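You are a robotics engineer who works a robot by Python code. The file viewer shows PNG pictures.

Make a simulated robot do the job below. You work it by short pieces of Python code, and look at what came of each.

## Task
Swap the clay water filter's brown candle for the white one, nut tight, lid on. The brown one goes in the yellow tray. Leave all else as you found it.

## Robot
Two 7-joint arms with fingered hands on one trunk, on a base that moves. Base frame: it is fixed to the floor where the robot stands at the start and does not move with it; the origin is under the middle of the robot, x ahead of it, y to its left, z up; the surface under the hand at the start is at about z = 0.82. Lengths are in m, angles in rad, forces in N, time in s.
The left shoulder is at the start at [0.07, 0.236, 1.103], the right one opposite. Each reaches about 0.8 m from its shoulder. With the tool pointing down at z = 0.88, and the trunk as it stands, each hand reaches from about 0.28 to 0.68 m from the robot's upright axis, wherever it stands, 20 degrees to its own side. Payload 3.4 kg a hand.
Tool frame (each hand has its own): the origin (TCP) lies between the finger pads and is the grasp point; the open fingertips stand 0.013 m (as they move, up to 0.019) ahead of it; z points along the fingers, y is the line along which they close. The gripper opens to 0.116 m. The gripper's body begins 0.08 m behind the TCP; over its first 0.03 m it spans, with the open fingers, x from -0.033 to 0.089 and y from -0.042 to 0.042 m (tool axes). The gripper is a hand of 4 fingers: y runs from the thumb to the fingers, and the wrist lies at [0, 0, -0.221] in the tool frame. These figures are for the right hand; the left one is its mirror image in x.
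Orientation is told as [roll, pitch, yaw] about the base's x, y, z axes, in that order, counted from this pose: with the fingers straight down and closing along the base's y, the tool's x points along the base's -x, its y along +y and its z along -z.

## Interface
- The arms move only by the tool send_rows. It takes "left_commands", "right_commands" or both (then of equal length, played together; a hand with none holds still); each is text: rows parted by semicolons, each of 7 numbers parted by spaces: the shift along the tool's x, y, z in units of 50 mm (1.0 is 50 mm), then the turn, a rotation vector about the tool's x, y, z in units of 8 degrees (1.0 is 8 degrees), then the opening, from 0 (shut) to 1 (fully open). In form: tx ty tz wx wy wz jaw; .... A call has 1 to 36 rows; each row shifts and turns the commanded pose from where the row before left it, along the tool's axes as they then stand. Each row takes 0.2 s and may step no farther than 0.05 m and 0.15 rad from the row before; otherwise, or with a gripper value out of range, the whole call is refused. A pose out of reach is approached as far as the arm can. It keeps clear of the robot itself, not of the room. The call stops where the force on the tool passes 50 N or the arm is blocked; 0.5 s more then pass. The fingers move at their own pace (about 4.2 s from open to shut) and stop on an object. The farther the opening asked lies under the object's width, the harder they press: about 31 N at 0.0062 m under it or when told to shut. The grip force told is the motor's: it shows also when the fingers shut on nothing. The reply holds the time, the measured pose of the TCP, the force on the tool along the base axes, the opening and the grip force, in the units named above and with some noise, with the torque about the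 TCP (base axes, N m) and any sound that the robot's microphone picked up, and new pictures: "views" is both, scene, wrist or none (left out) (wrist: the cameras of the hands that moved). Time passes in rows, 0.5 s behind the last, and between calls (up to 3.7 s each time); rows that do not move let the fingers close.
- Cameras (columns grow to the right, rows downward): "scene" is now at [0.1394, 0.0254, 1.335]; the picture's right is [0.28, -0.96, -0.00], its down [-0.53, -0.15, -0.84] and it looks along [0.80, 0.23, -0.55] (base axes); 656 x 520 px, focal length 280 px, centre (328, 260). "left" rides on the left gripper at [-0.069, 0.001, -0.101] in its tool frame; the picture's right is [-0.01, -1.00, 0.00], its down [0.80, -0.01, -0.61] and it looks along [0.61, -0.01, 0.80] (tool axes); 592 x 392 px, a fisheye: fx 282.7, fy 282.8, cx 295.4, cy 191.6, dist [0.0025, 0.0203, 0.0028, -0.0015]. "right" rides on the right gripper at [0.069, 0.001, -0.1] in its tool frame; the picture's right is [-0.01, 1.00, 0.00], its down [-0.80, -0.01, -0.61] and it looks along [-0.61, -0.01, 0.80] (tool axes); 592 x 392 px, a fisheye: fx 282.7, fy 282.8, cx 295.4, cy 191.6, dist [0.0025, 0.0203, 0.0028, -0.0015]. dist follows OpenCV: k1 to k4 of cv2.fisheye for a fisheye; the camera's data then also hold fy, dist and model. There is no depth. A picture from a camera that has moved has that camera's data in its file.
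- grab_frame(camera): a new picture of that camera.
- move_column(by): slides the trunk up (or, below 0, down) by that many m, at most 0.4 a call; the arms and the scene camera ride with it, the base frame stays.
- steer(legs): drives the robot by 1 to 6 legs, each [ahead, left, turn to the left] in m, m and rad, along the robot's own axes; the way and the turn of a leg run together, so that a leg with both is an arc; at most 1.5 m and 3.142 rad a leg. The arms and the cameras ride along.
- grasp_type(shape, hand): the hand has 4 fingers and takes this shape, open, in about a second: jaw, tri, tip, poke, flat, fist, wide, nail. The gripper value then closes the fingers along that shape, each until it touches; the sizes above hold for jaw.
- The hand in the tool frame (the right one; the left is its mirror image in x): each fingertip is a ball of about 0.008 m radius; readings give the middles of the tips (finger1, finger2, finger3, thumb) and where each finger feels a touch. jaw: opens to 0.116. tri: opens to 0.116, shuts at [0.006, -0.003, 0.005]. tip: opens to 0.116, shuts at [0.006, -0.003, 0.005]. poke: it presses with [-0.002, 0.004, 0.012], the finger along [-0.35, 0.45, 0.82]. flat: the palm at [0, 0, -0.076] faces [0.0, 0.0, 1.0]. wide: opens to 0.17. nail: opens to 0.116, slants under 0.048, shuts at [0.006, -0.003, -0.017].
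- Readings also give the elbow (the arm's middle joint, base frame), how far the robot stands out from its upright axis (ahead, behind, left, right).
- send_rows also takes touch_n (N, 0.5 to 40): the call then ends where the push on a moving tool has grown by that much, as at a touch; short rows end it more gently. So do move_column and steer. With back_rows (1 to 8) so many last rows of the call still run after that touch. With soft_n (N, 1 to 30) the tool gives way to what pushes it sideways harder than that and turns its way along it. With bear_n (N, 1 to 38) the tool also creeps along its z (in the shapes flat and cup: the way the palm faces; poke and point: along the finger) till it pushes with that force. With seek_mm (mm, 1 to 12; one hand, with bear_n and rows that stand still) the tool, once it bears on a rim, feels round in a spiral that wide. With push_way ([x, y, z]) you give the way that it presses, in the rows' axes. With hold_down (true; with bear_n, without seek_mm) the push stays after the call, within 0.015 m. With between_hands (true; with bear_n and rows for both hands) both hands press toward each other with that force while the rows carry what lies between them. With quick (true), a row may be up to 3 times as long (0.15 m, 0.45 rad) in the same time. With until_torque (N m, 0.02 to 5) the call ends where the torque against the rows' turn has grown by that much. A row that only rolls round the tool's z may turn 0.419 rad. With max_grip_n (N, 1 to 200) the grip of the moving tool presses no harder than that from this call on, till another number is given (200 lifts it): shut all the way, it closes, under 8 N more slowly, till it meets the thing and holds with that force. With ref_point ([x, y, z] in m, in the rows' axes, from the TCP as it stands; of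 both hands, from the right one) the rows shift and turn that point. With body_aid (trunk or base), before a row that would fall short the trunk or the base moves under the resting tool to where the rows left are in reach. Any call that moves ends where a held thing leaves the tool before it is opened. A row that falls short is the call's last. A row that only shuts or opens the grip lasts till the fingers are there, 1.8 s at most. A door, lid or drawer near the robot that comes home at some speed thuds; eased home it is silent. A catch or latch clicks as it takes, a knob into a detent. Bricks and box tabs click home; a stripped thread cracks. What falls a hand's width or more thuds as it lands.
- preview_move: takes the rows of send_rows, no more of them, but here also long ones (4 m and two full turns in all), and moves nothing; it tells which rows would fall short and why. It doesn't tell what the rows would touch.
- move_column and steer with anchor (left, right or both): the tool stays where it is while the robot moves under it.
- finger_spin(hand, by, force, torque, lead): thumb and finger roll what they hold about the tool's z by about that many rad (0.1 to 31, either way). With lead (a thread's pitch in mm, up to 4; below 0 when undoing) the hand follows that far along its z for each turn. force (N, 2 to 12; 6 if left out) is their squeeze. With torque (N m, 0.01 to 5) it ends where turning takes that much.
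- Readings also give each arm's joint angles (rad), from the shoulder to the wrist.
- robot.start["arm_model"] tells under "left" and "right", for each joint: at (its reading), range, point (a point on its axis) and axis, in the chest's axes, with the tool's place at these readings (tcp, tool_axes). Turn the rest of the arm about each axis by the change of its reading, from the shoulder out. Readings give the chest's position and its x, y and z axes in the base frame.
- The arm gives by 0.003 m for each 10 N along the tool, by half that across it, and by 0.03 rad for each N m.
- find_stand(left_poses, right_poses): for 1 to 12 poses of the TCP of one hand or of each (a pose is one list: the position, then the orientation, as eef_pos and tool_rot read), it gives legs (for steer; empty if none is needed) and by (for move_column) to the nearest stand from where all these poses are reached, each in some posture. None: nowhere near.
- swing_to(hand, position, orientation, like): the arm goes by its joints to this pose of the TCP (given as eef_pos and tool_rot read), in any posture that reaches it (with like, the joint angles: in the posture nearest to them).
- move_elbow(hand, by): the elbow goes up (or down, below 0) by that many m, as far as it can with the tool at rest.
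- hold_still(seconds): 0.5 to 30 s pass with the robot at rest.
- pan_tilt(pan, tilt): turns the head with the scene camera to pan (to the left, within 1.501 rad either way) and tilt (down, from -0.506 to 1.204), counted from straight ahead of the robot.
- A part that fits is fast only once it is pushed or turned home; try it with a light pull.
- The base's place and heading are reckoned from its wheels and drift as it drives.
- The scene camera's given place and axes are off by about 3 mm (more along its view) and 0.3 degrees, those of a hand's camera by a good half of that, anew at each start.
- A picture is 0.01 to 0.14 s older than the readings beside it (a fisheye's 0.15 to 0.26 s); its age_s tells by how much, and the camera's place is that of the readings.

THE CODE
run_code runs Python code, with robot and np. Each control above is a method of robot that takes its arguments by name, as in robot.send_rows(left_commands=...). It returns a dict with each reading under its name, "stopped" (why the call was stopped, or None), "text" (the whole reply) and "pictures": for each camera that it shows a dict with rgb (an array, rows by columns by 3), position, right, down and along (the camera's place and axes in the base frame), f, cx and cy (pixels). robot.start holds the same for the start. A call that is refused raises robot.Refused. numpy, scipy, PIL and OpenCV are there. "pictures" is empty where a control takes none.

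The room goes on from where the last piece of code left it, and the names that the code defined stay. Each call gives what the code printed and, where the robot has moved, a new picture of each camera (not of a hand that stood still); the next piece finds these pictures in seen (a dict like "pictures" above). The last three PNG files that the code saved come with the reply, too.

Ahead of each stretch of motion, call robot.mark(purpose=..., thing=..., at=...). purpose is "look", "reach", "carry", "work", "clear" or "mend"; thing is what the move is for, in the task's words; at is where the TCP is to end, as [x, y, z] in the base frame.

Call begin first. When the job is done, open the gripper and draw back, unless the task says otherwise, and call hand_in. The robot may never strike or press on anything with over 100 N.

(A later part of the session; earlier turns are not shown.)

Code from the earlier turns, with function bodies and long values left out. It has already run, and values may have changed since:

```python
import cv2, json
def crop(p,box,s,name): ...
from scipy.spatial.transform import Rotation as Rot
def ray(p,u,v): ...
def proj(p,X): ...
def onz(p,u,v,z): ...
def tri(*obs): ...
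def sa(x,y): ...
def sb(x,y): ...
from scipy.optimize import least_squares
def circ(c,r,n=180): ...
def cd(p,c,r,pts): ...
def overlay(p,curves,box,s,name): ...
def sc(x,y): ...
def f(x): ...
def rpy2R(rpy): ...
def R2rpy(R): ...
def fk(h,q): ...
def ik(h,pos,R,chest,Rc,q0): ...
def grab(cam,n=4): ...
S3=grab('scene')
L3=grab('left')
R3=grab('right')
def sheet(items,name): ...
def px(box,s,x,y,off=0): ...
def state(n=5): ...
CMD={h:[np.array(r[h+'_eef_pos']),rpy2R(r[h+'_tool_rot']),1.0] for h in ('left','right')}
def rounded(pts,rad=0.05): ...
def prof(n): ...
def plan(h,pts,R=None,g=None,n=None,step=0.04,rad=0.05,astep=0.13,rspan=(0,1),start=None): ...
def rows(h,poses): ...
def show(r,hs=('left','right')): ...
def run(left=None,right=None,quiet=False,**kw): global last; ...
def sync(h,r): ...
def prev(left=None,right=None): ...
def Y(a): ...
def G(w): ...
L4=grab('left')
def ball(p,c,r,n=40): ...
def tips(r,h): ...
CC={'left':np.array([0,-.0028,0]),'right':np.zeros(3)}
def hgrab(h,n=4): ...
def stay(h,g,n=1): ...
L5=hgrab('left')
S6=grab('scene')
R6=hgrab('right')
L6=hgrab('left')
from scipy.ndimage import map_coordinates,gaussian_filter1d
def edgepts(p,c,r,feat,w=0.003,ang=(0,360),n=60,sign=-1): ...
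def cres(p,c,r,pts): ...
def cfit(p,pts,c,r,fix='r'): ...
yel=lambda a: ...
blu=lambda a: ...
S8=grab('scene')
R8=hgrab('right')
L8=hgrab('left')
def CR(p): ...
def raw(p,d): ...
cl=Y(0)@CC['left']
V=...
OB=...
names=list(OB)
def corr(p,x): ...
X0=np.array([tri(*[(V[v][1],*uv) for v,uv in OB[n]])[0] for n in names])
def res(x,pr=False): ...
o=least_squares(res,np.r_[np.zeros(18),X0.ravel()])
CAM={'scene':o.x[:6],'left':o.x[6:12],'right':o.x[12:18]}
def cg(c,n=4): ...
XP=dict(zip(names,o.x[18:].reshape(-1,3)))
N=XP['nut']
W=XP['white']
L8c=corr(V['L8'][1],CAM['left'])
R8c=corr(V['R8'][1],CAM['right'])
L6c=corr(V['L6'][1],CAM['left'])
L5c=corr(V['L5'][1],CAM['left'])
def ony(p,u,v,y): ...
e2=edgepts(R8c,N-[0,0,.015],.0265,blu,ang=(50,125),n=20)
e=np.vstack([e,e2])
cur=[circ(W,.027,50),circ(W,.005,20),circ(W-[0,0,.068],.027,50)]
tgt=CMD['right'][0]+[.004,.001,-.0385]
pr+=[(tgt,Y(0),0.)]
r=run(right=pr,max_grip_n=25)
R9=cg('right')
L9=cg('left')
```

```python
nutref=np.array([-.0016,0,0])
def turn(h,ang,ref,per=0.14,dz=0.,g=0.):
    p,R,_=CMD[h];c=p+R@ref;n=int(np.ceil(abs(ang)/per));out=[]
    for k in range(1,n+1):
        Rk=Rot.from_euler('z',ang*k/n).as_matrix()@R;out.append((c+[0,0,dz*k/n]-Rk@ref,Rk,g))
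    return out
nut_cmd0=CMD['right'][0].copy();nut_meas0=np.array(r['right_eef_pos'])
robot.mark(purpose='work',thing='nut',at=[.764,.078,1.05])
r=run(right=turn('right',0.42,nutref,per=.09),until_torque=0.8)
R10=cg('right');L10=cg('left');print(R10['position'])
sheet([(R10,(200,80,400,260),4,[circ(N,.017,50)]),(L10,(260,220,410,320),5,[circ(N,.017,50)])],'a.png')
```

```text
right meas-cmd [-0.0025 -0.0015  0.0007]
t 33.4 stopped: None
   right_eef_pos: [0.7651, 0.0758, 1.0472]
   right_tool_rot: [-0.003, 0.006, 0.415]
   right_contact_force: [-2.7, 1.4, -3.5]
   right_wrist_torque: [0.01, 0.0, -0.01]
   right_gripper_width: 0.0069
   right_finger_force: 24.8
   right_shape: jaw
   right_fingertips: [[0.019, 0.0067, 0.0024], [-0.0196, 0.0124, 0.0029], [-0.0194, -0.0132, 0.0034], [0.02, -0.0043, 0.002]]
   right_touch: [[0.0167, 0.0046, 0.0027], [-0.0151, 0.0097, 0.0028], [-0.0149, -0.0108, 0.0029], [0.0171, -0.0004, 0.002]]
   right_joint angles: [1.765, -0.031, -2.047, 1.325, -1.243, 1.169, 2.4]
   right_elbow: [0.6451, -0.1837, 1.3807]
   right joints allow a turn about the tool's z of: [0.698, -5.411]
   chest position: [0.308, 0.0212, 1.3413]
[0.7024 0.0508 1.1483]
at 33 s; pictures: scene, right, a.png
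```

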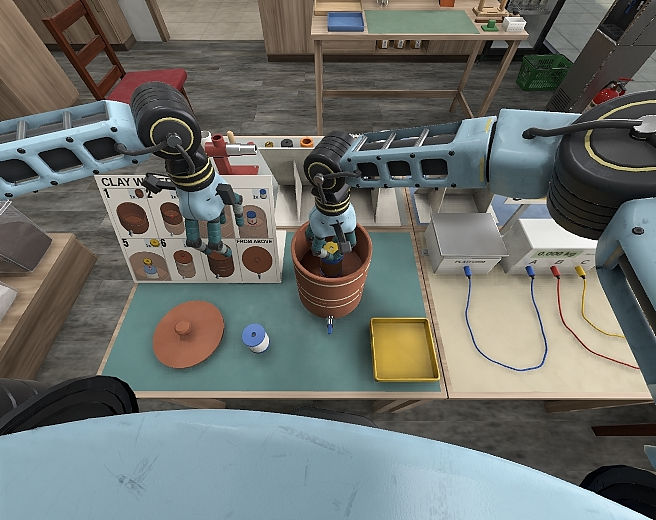

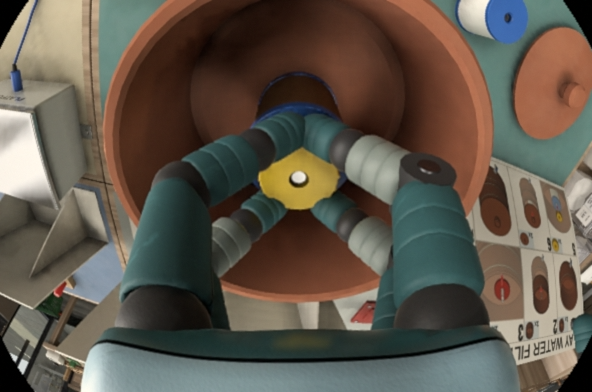

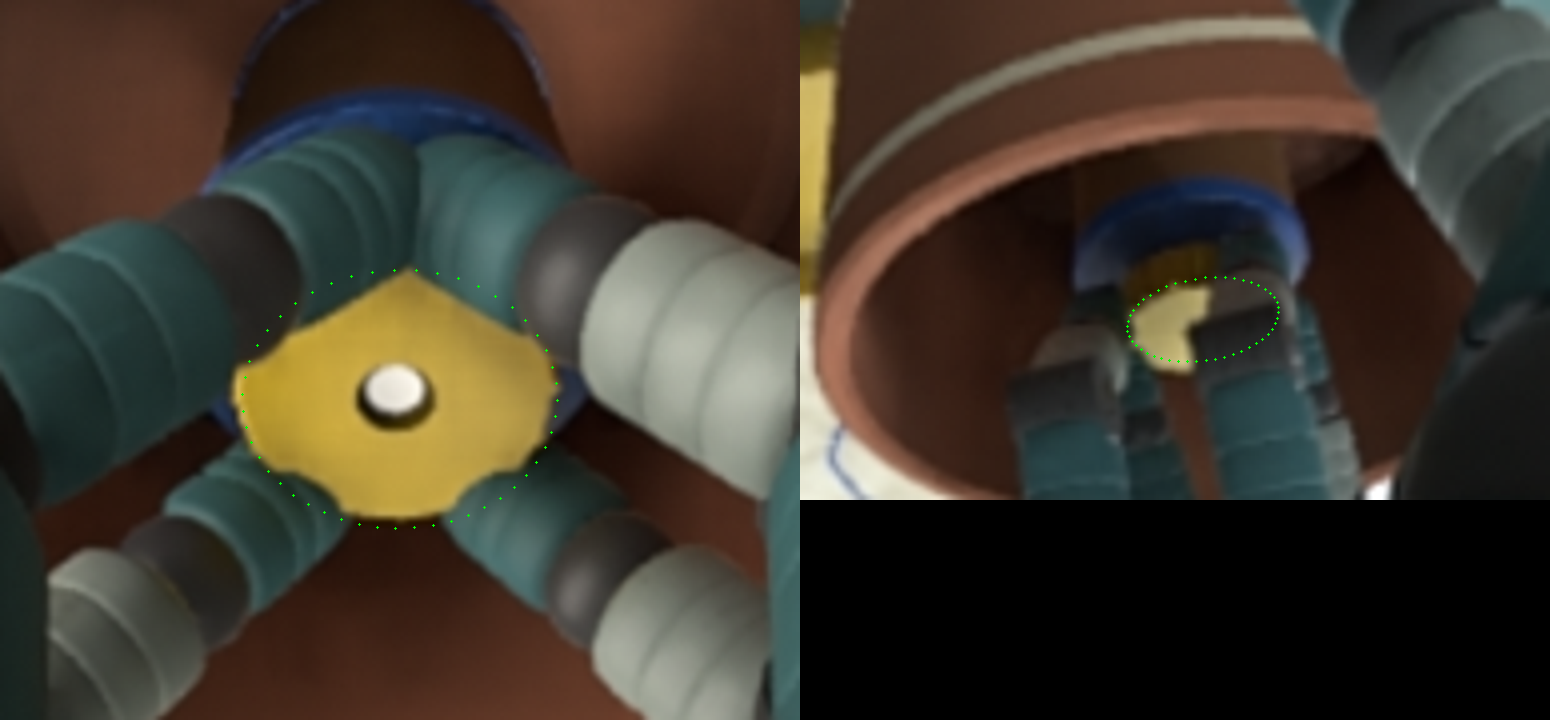

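```python
r=run(right=turn('right',1.74,nutref,per=.145),until_torque=0.5)
R11=cg('right');L11=cg('left');print(R11['position'])
sheet([(R11,(200,80,400,260),4,[circ(N,.017,50)]),(L11,(260,220,410,320),5,[circ(N,.017,50)])],'a.png')
```

```text
right meas-cmd [-0.0038 -0.0019  0.0012]
t 36.8 stopped: None
   right_eef_pos: [0.7662, 0.0748, 1.0477]
   right_tool_rot: [0.002, 0.002, 2.163]
   right_contact_force: [1.6, -0.5, -0.5]
   right_wrist_torque: [0.02, -0.03, -0.02]
   right_gripper_width: 0.0072
   right_finger_force: 17.2
   right_shape: jaw
   right_fingertips: [[0.019, 0.0067, 0.0024], [-0.0196, 0.0124, 0.0029], [-0.0195, -0.0144, 0.0039], [0.02, -0.0043, 0.002]]
   right_touch: [[0.0158, 0.0045, 0.003], [-0.0146, 0.0094, 0.0031], [-0.014, -0.0098, 0.0038], [0.0169, -0.0008, 0.0032]]
   right_joint angles: [1.674, 0.012, -1.932, 1.325, -1.377, 1.251, 0.674]
   right_elbow: [0.6463, -0.1939, 1.3594]
   right joints allow a turn about the tool's z of: [2.443, -3.665]
   chest position: [0.3083, 0.0202, 1.3425]
[0.8042 0.02   1.1484]
at 37 s; pictures: scene, right, a.png
```

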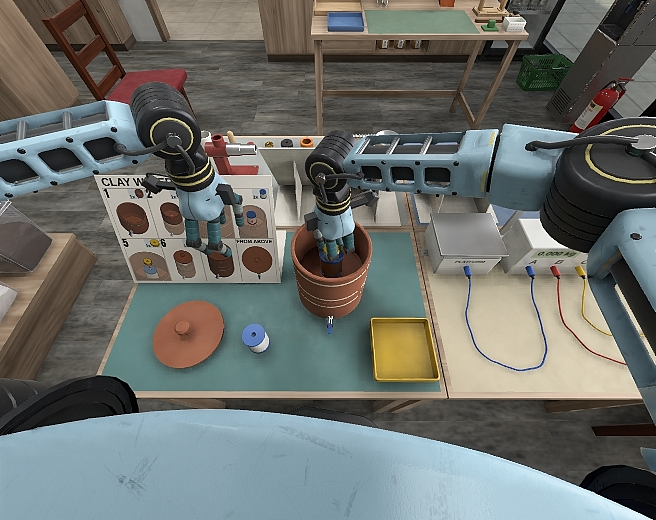

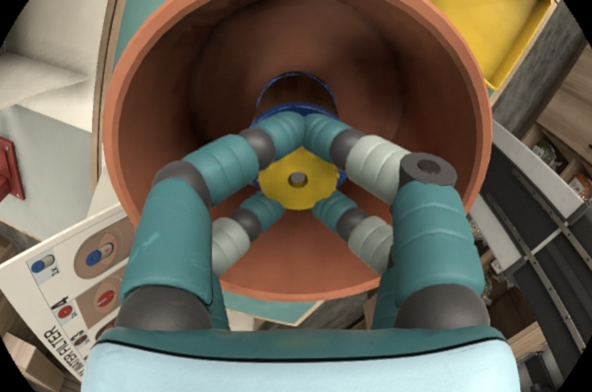

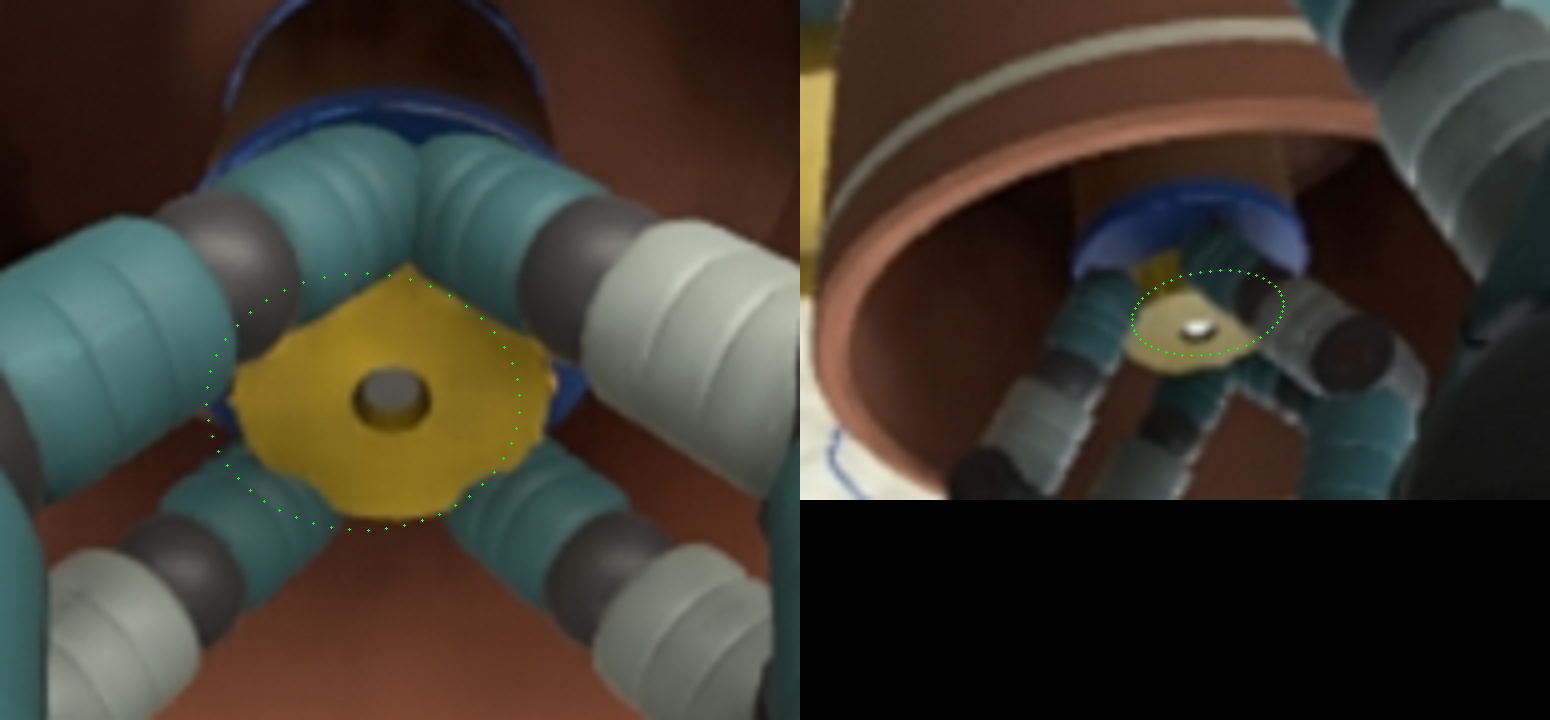

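```python
r=run(right=turn('right',3.5,nutref,per=.146,dz=.0024),until_torque=0.5)
R12=cg('right');L12=cg('left');print(R12['position'])
sheet([(R12,(200,80,400,260),4,[]),(L12,(260,220,410,320),5,[circ(N,.017,50)])],'a.png')
```

```text
right meas-cmd [-0.0029 -0.0007 -0.001 ]
t 42.2 stopped: None
   right_eef_pos: [0.7649, 0.0782, 1.0479]
   right_tool_rot: [-0.001, 0.004, -0.618]
   right_contact_force: [-3.4, -1.2, -4.8]
   right_wrist_torque: [-0.01, -0.04, -0.04]
   right_gripper_width: 0.0067
   right_finger_force: 25.5
   right_shape: jaw
   right_fingertips: [[0.019, 0.0063, 0.0027], [-0.0187, 0.0124, 0.0032], [-0.0192, -0.0125, 0.0036], [0.0199, -0.0016, 0.0009]]
   right_touch: [[0.0165, 0.0048, 0.0036], [-0.0147, 0.0091, 0.0036], [-0.0155, -0.0093, 0.0028], -]
   right_joint angles: [1.574, 0.035, -1.806, 1.319, -1.508, 1.342, -2.815]
   right_elbow: [0.6462, -0.198, 1.3362]
   right joints allow a turn about the tool's z of: [5.934, -0.175]
   chest position: [0.3084, 0.0205, 1.3432]
[0.7105 0.1178 1.1495]
at 42 s; pictures: scene, right, a.png
```

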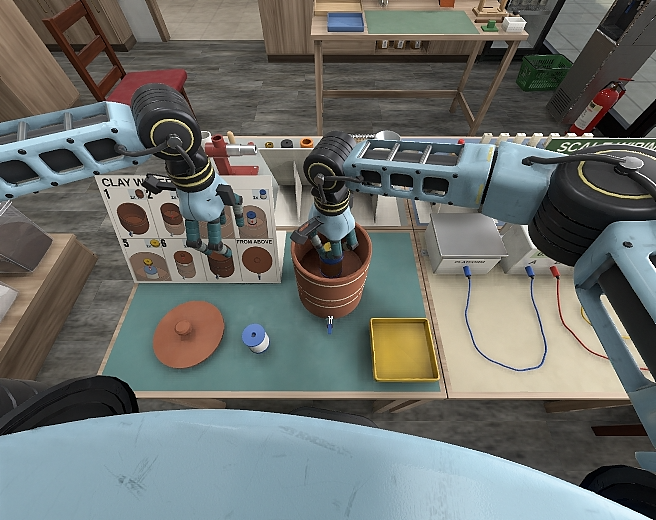

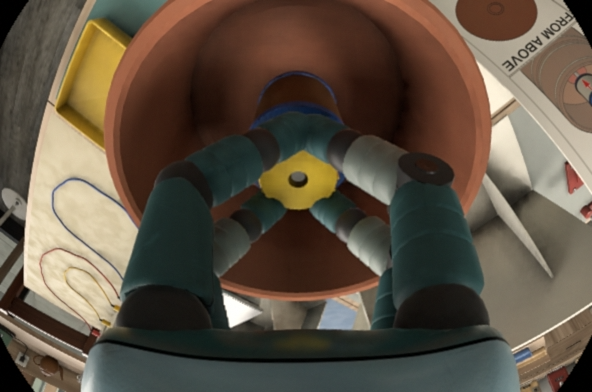

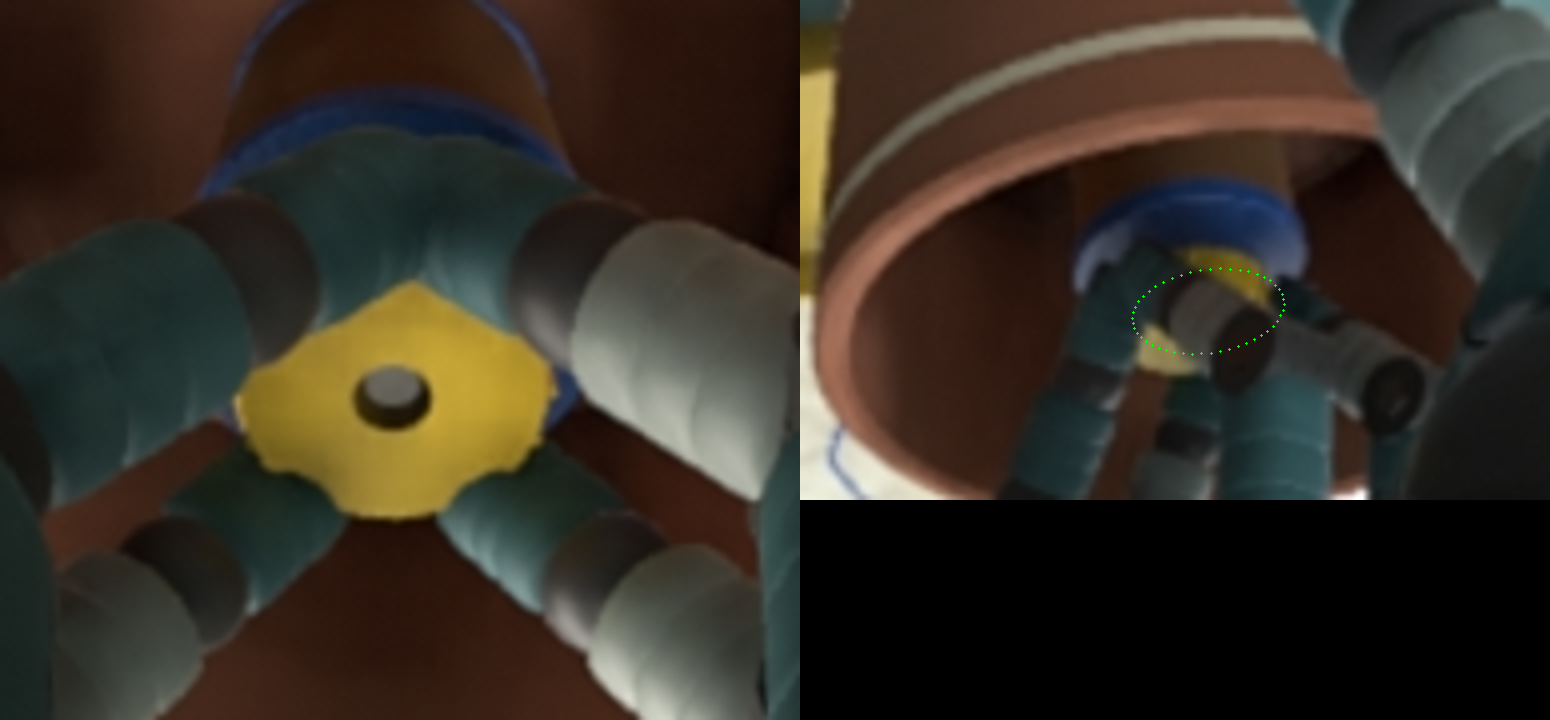

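```python
cN=CMD['right'][0]+CMD['right'][1]@nutref;z0=nut_cmd0[2];total=5.66
def rollrows(p,R,ang,g,per=0.41):
    n=int(np.ceil(abs(ang)/per));return [(p,Rot.from_euler('z',ang*k/n).as_matrix()@R,g) for k in range(1,n+1)]
GO=G(.028)
p1=np.r_[cN[:2],z0+.0012];Rn=CMD['right'][1]
pr=[(CMD['right'][0],Rn,GO),(p1,Rn,GO)]+rollrows(p1,Rn,-5.66,GO)
r=run(right=pr)
R13=cg('right');L13=cg('left');print(R13['position'])
sheet([(R13,(200,80,400,260),4,[]),(L13,(260,220,410,320),5,[circ(N,.017,50)])],'a.png')
```

```text
right meas-cmd [-0.0038 -0.0008  0.0015]
t 47.4 stopped: None
   right_eef_pos: [0.7653, 0.0772, 1.0492]
   right_tool_rot: [-0.006, 0.002, 0.001]
   right_contact_force: [-0.1, -0.5, -0.4]
   right_wrist_torque: [0.01, -0.02, 0.02]
   right_gripper_width: 0.0277
   right_finger_force: 0.0
   right_shape: jaw
   right_fingertips: [[0.0189, 0.0217, 0.0053], [-0.0192, 0.022, 0.0039], [-0.0191, -0.0226, 0.0044], [0.0188, -0.0221, 0.005]]
   right_joint angles: [1.712, -0.009, -1.974, 1.319, -1.323, 1.223, 2.829]
   right_elbow: [0.6457, -0.1877, 1.3707]
   right joints allow a turn about the tool's z of: [0.175, -5.76]
   chest position: [0.3092, 0.0198, 1.3425]
[0.6987 0.0786 1.1509]
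at 47 s; pictures: scene, right, a.png
```

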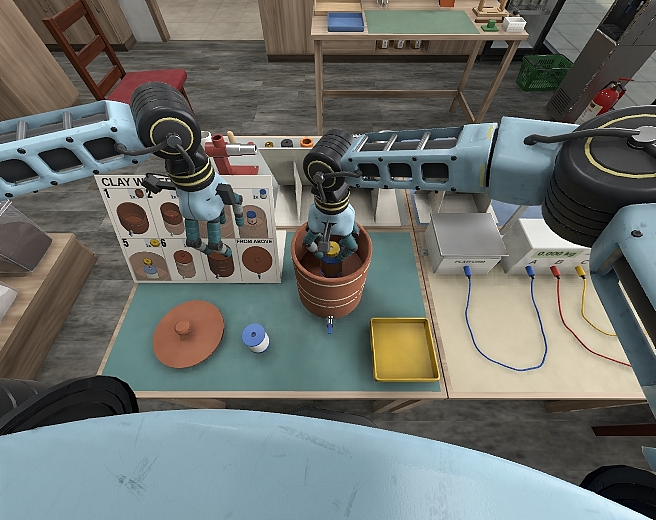

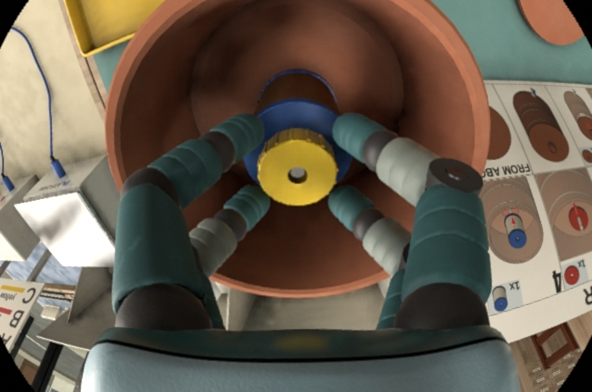

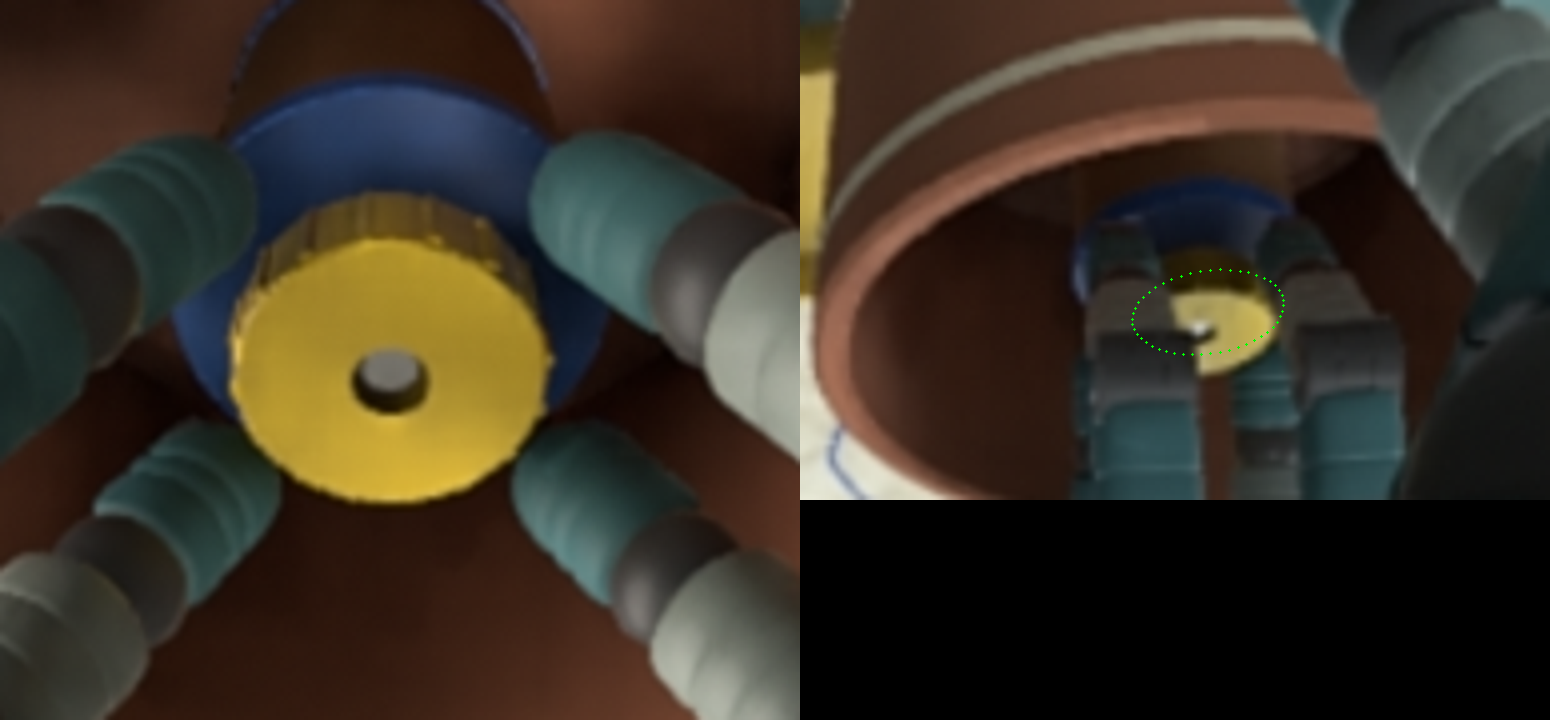

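```python
p1=CMD['right'][0]-[0,0,.0006];Rn=CMD['right'][1]
pr=[(p1,Rn,G(.02)),(p1,Rn,0.)]+rollrows(p1,Rn,5.66,0.)
pr+=[(p1+[0,0,.0025],pr[-1][1],0.)]
r=run(right=pr,until_torque=.5);total+=5.66
R14=cg('right');L14=cg('left');print(R14['position'])
sheet([(R14,(200,80,400,260),4,[]),(L14,(260,220,410,320),5,[])],'a.png')
```

```text
right meas-cmd [-0.003  -0.0015 -0.0007]
t 52.1 stopped: None
   right_eef_pos: [0.7661, 0.0765, 1.0489]
   right_tool_rot: [0.0, 0.001, -0.619]
   right_contact_force: [4.1, 0.3, -3.5]
   right_wrist_torque: [0.04, -0.03, -0.03]
   right_gripper_width: 0.0092
   right_finger_force: 24.8
   right_shape: jaw
   right_fingertips: [[0.0186, 0.0101, 0.0032], [-0.0196, 0.0076, 0.0026], [-0.019, -0.009, 0.0033], [0.0209, -0.0069, 0.0018]]
   right_touch: [[0.0151, 0.0079, 0.003], [-0.0153, 0.0051, 0.0027], [-0.0143, -0.0065, 0.0032], [0.0165, -0.0052, 0.0022]]
   right_joint angles: [1.562, 0.047, -1.789, 1.33, -1.529, 1.353, -2.812]
   right_elbow: [0.6511, -0.1999, 1.3368]
   right joints allow a turn about the tool's z of: [6.109, -0.175]
   chest position: [0.3107, 0.0207, 1.3453]
[0.7125 0.1153 1.1497]
at 52 s; pictures: scene, right, a.png
```

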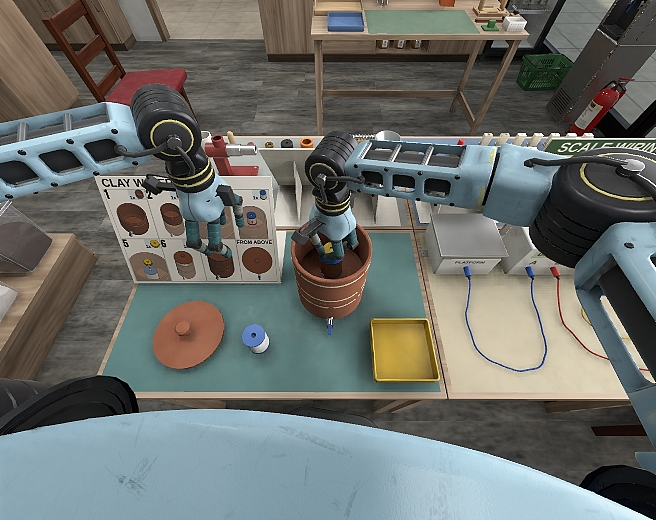

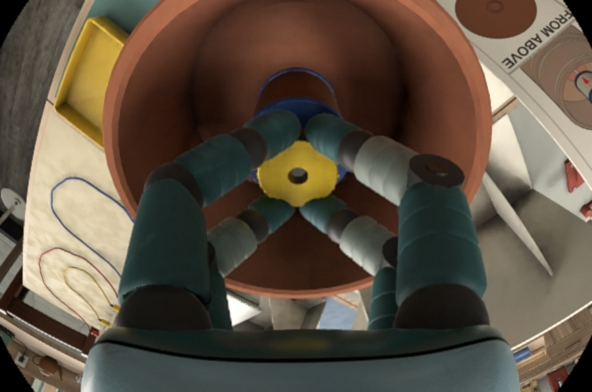

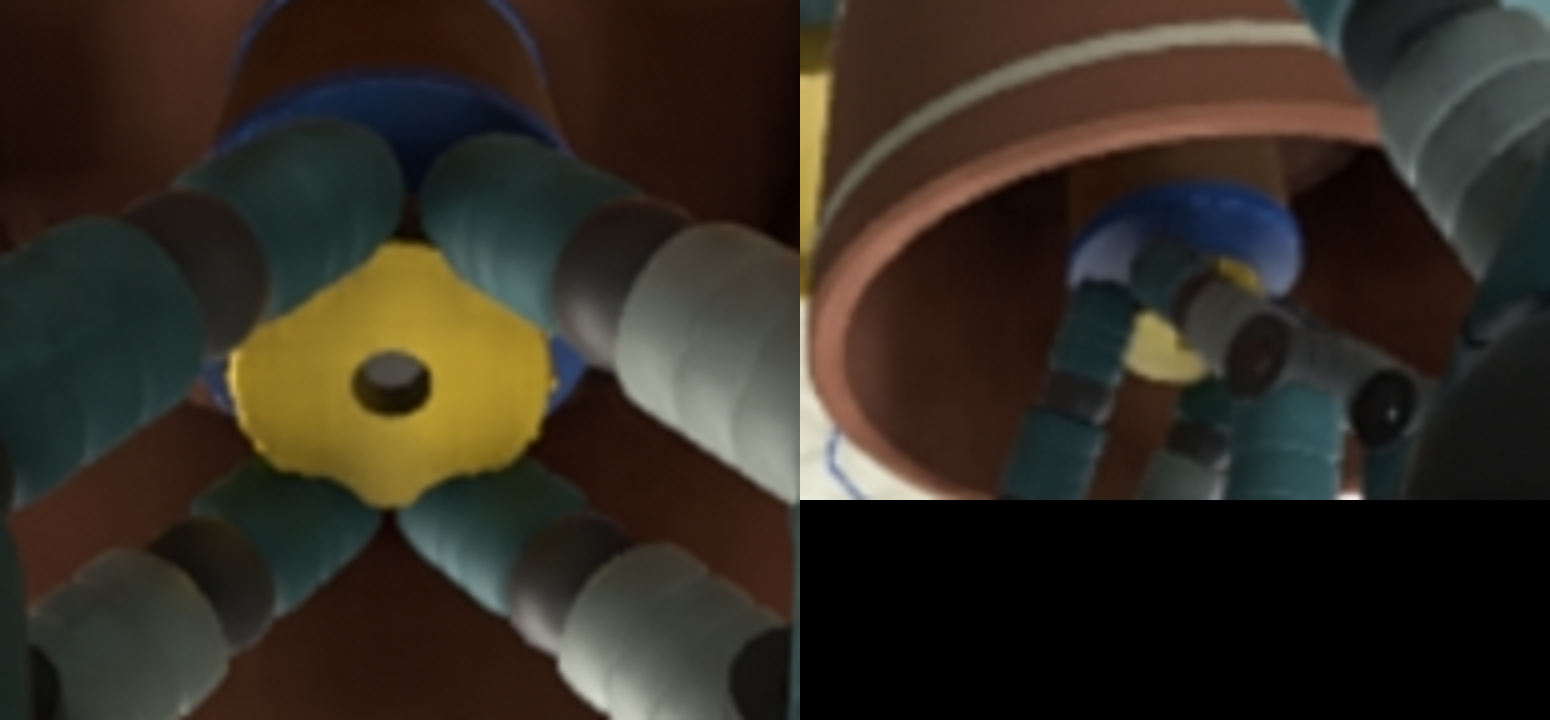

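```python
def unscrew(shift=(0,0,0)):
    global total
    p0,Rn,_=CMD['right'];p1=p0+np.array(shift)-[0,0,.0013]
    pr=[(p0,Rn,GO),(p1,Rn,GO)]+rollrows(p1,Rn,-5.66,GO);Rb=pr[-1][1]
    pr+=[(p1,Rb,0.)]+rollrows(p1,Rb,5.66,0.)
    pr+=[(p1+[0,0,.0028],pr[-1][1],0.)]*3
    total+=5.66
    return run(right=pr)
r=unscrew((.0004,0,0))
R15=cg('right');L15=cg('left');print(R15['position'])
sheet([(R15,(200,80,400,260),4,[]),(L15,(260,220,410,320),5,[])],'a.png')
```

```text
right meas-cmd [-0.0037 -0.0017 -0.0017]
t 61.7 stopped: None
   right_eef_pos: [0.7658, 0.0763, 1.0494]
   right_tool_rot: [-0.005, 0.0, -0.616]
   right_contact_force: [-1.8, -1.9, -5.1]
   right_mean force: [-1.93, -1.98, -4.65]
   right_wrist_torque: [0.0, 0.0, -0.03]
   right_gripper_width: 0.0105
   right_finger_force: 24.8
   right_shape: jaw
   right_fingertips: [[0.0186, 0.01, 0.0027], [-0.0183, 0.0093, 0.0027], [-0.019, -0.009, 0.0033], [0.0196, -0.0073, 0.0022]]
   right_touch: [[0.0147, 0.008, 0.0024], [-0.0141, 0.007, 0.0028], [-0.0146, -0.0068, 0.0036], [0.0157, -0.0054, 0.0019]]
   right_joint angles: [1.55, 0.04, -1.775, 1.318, -1.539, 1.368, -2.819]
   right_elbow: [0.6488, -0.1999, 1.3324]
   right joints allow a turn about the tool's z of: [5.76, -0.175]
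   chest position: [0.3077, 0.0197, 1.3439]
[0.7119 0.1177 1.1506]
at 62 s; pictures: scene, a.png
```

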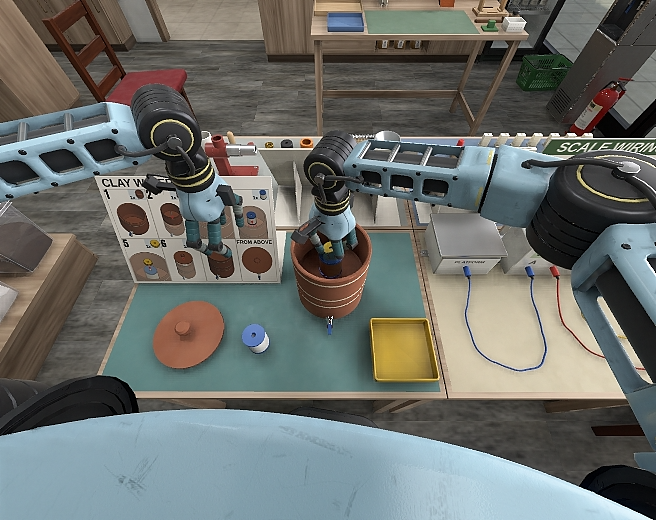

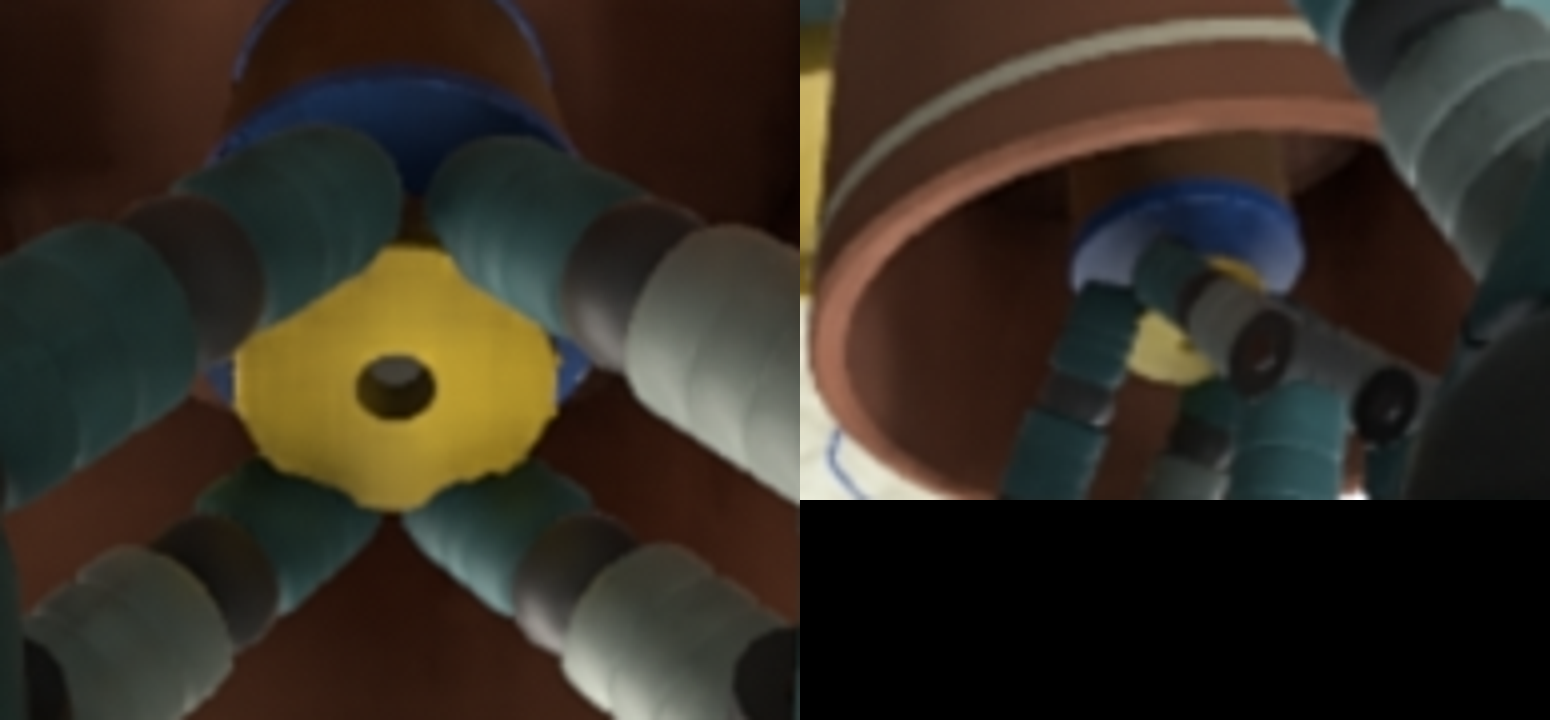

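```python
def unscrew(shift=(0,0,0)):
    global total
    p0,Rn,_=CMD['right'];p1=p0+np.array(shift)-[0,0,.0015]
    pr=[(p0,Rn,GO),(p1,Rn,GO)]+rollrows(p1,Rn,-5.66,GO);Rb=pr[-1][1]
    pr+=[(p1,Rb,0.)]+rollrows(p1,Rb,5.66,0.)
    pr+=[(p1+[0,0,.0028],pr[-1][1],0.)]*3
    total+=5.66
    r=run(right=pr,quiet=True)
    print(r['t'],r['stopped'],r['right_eef_pos'],r.get('right_mean force'),r['right_gripper_width'],[k for k in r if 'sound' in k or 'heard' in k]);return r
for i in range(2):
    F=np.array(r['right_mean force'])
    r=unscrew((F[0]*.00007,F[1]*.00007,0))
    if r['stopped'] or r['right_mean force'][2]>-2.2: break
show(r,('right',))
R16=cg('right');L16=cg('left');print(R16['position'])
sheet([(R16,(200,80,400,260),4,[]),(L16,(260,220,410,320),5,[])],'a.png')
```

```text
70.9 None [0.7664, 0.0767, 1.0519] [-1.28, 0.22, -5.98] 0.0098 []
80.2 None [0.7677, 0.0761, 1.0544] [4.79, 0.23, -1.76] 0.005 []
t 80.2 stopped: None
   right_eef_pos: [0.7677, 0.0761, 1.0544]
   right_tool_rot: [0.0, -0.005, -0.611]
   right_contact_force: [5.0, 0.0, -2.2]
   right_mean force: [4.79, 0.23, -1.76]
   right_wrist_torque: [0.03, -0.06, 0.01]
   right_gripper_width: 0.005
   right_finger_force: 24.9
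   right_shape: jaw
   right_fingertips: [[0.0186, 0.0118, 0.0042], [-0.0187, 0.0022, 0.0014], [-0.0199, -0.0046, 0.0021], [0.0234, -0.0032, 0.002]]
   right_touch: [[0.0163, 0.009, 0.0017], [-0.0145, 0.0008, 0.0009], [-0.0141, -0.0039, 0.0018], [0.0185, -0.0035, -0.0005]]
   right_joint angles: [1.534, 0.051, -1.745, 1.332, -1.574, 1.389, -2.812]
   right_elbow: [0.6461, -0.2022, 1.3302]
   right joints allow a turn about the tool's z of: [5.76, -0.175]
   chest position: [0.3092, 0.0199, 1.347]
[0.7125 0.1165 1.154 ]
at 81 s; pictures: scene, right, a.png
```

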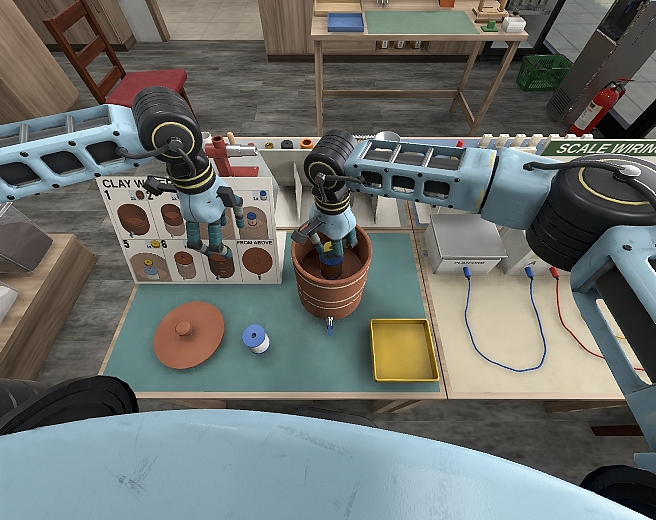

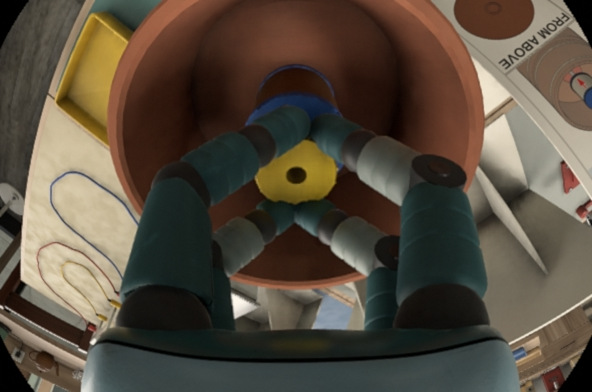

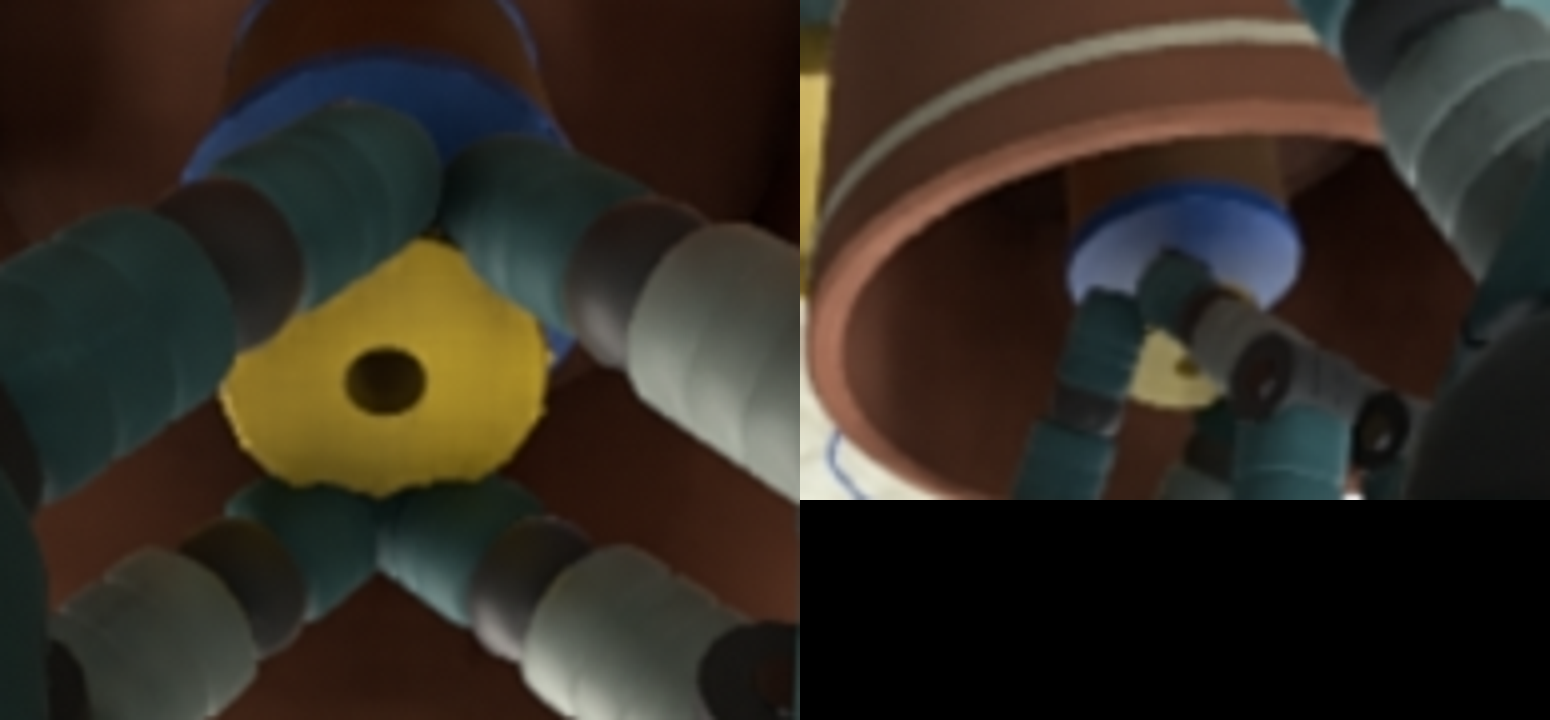

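```python
def toolcam(p,h):
    # picture with camera pose given in an upright hand frame (hand at yaw 0, TCP at origin)
    q=dict(p)
    if h=='right':
        for k in ('right','down','along'): q[k]=R8c[k]
        q['position']=R8c['position']-np.array([.7621,.0792,1.086])
    else:
        for k in ('right','down','along'): q[k]=L5c[k]
        q['position']=np.array([.069,.0005,.102])
    return q
def ell(p,c,rad,feat,sign=1,ang=(0,360),n=48,w=4):
    img=feat(p['rgb'].astype(float));out=[]
    for a in np.radians(np.linspace(*ang,n,endpoint=False)):
        d=np.array([np.cos(a)*rad[0],np.sin(a)*rad[1]]);u=d/np.linalg.norm(d);q=np.array(c)+d+np.outer(np.linspace(-w,w,81),u)
        v=map_coordinates(img,[q[:,1],q[:,0]],order=3,mode='nearest');g=gaussian_filter1d(v,4,order=1,mode='nearest')*sign;i=np.argmax(g)
        if 2<i<78: out.append(q[i])
    return np.array(out)
def planeres(p,c,n,r,pts):
    out=[]
    for u,v in pts:
        o_,d=ray(p,u,v);X=o_+d*((c-o_)@n)/(d@n);out.append(np.linalg.norm(X-c)-r)
    return out
red=lambda a:a[...,0]
for nm,p,c in (('R13',R13,(297.1,175)),('R14',R14,(297.4,175.4)),('R15',R15,(298.6,176.4)),('R16',R16,(296,175))):
    e=ell(p,c,(10,8.3),red,1,(-20,200));e=np.vstack([e,ell(p,c,(10,8.3),yel,1,(200,340),24)])
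    print(nm,cv2.fitEllipse(e.astype(np.float32)))
sheet([(R15,(245,125,355,225),7,[]),(R16,(245,125,355,225),7,[])],'a.png')
S16=cg('scene')
sheet([(L15,(305,245,375,315),7,[]),(L16,(305,245,375,315),7,[]),(S16,(305,220,355,275),9,[])],'b.png')
```

```text
R13 ((297.1723937988281, 175.00244140625), (16.46341896057129, 19.275909423828125), 93.0620346069336)
R14 ((297.5360107421875, 175.53652954101562), (16.43403434753418, 19.90261459350586), 88.51567840576172)
R15 ((298.43341064453125, 176.48342895507812), (16.403160095214844, 19.97270965576172), 87.96539306640625)
R16 ((295.8970031738281, 175.2278594970703), (16.33816146850586, 20.320226669311523), 86.61534881591797)
at 85 s; pictures: a.png, b.png
```

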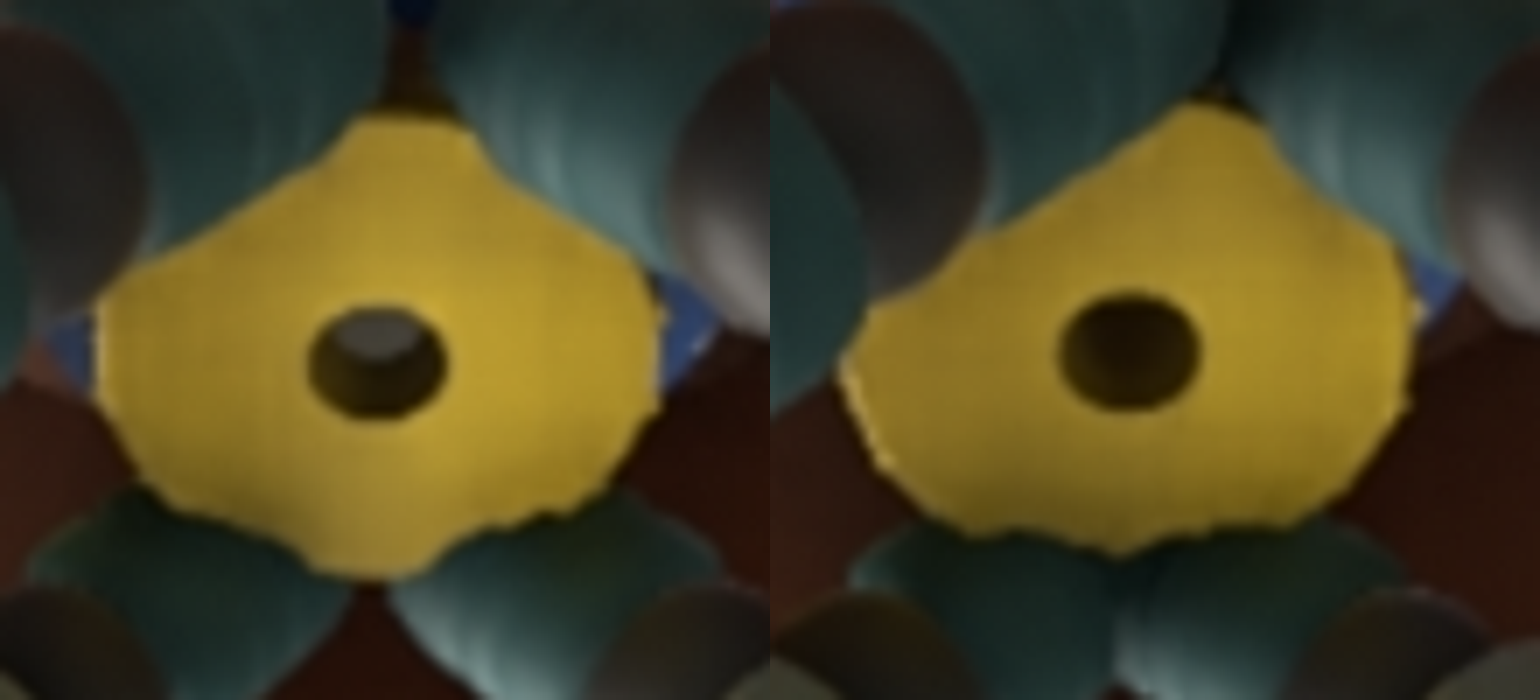

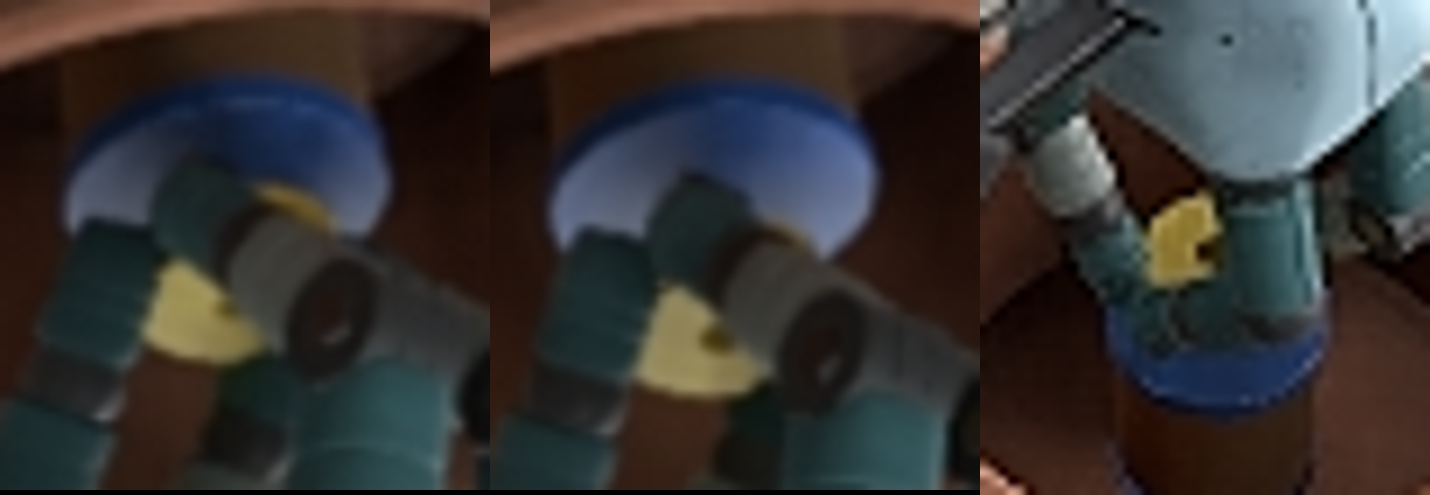

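```python
p0,Rn,_=CMD['right'];nut_free_cmd=p0+[.0007,0,0]
robot.mark(purpose='carry',thing='nut',at=[.767,.077,1.075])
pr=[(nut_free_cmd+[0,0,dz],Rn,0.) for dz in (.0005,.003,.006,.010,.014,.018)]
r=run(right=pr,max_grip_n=14,touch_n=6)
R17=cg('right');L17=cg('left');S17=cg('scene');print(R17['position'])
sheet([(R17,(200,60,400,240),4,[]),(L17,(290,235,390,325),7,[])],'a.png')
```

```text
right meas-cmd [-0.0044 -0.0017  0.0007]
t 86.8 stopped: None
   right_eef_pos: [0.7656, 0.0762, 1.0724]
   right_tool_rot: [-0.001, -0.005, -0.619]
   right_contact_force: [-1.1, -0.2, 0.3]
   right_wrist_torque: [-0.01, 0.02, -0.01]
   right_gripper_width: 0.0054
   right_finger_force: 10.0
   right_shape: jaw
   right_fingertips: [[0.0186, 0.0118, 0.0042], [-0.0192, 0.0047, 0.0012], [-0.0189, -0.0061, 0.0025], [0.0214, -0.0063, 0.0027]]
   right_touch: [[0.0154, 0.0084, 0.0041], [-0.0146, 0.0028, 0.0012], [-0.0139, -0.0045, 0.0028], [0.0176, -0.0066, 0.0012]]
   right_joint angles: [1.562, 0.058, -1.723, 1.342, -1.55, 1.421, -2.81]
   right_elbow: [0.6487, -0.2057, 1.3377]
   right joints allow a turn about the tool's z of: [5.76, -0.175]
   chest position: [0.3079, 0.0202, 1.3462]
[0.7113 0.1171 1.1729]
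at 87 s; pictures: scene, right, a.png
```

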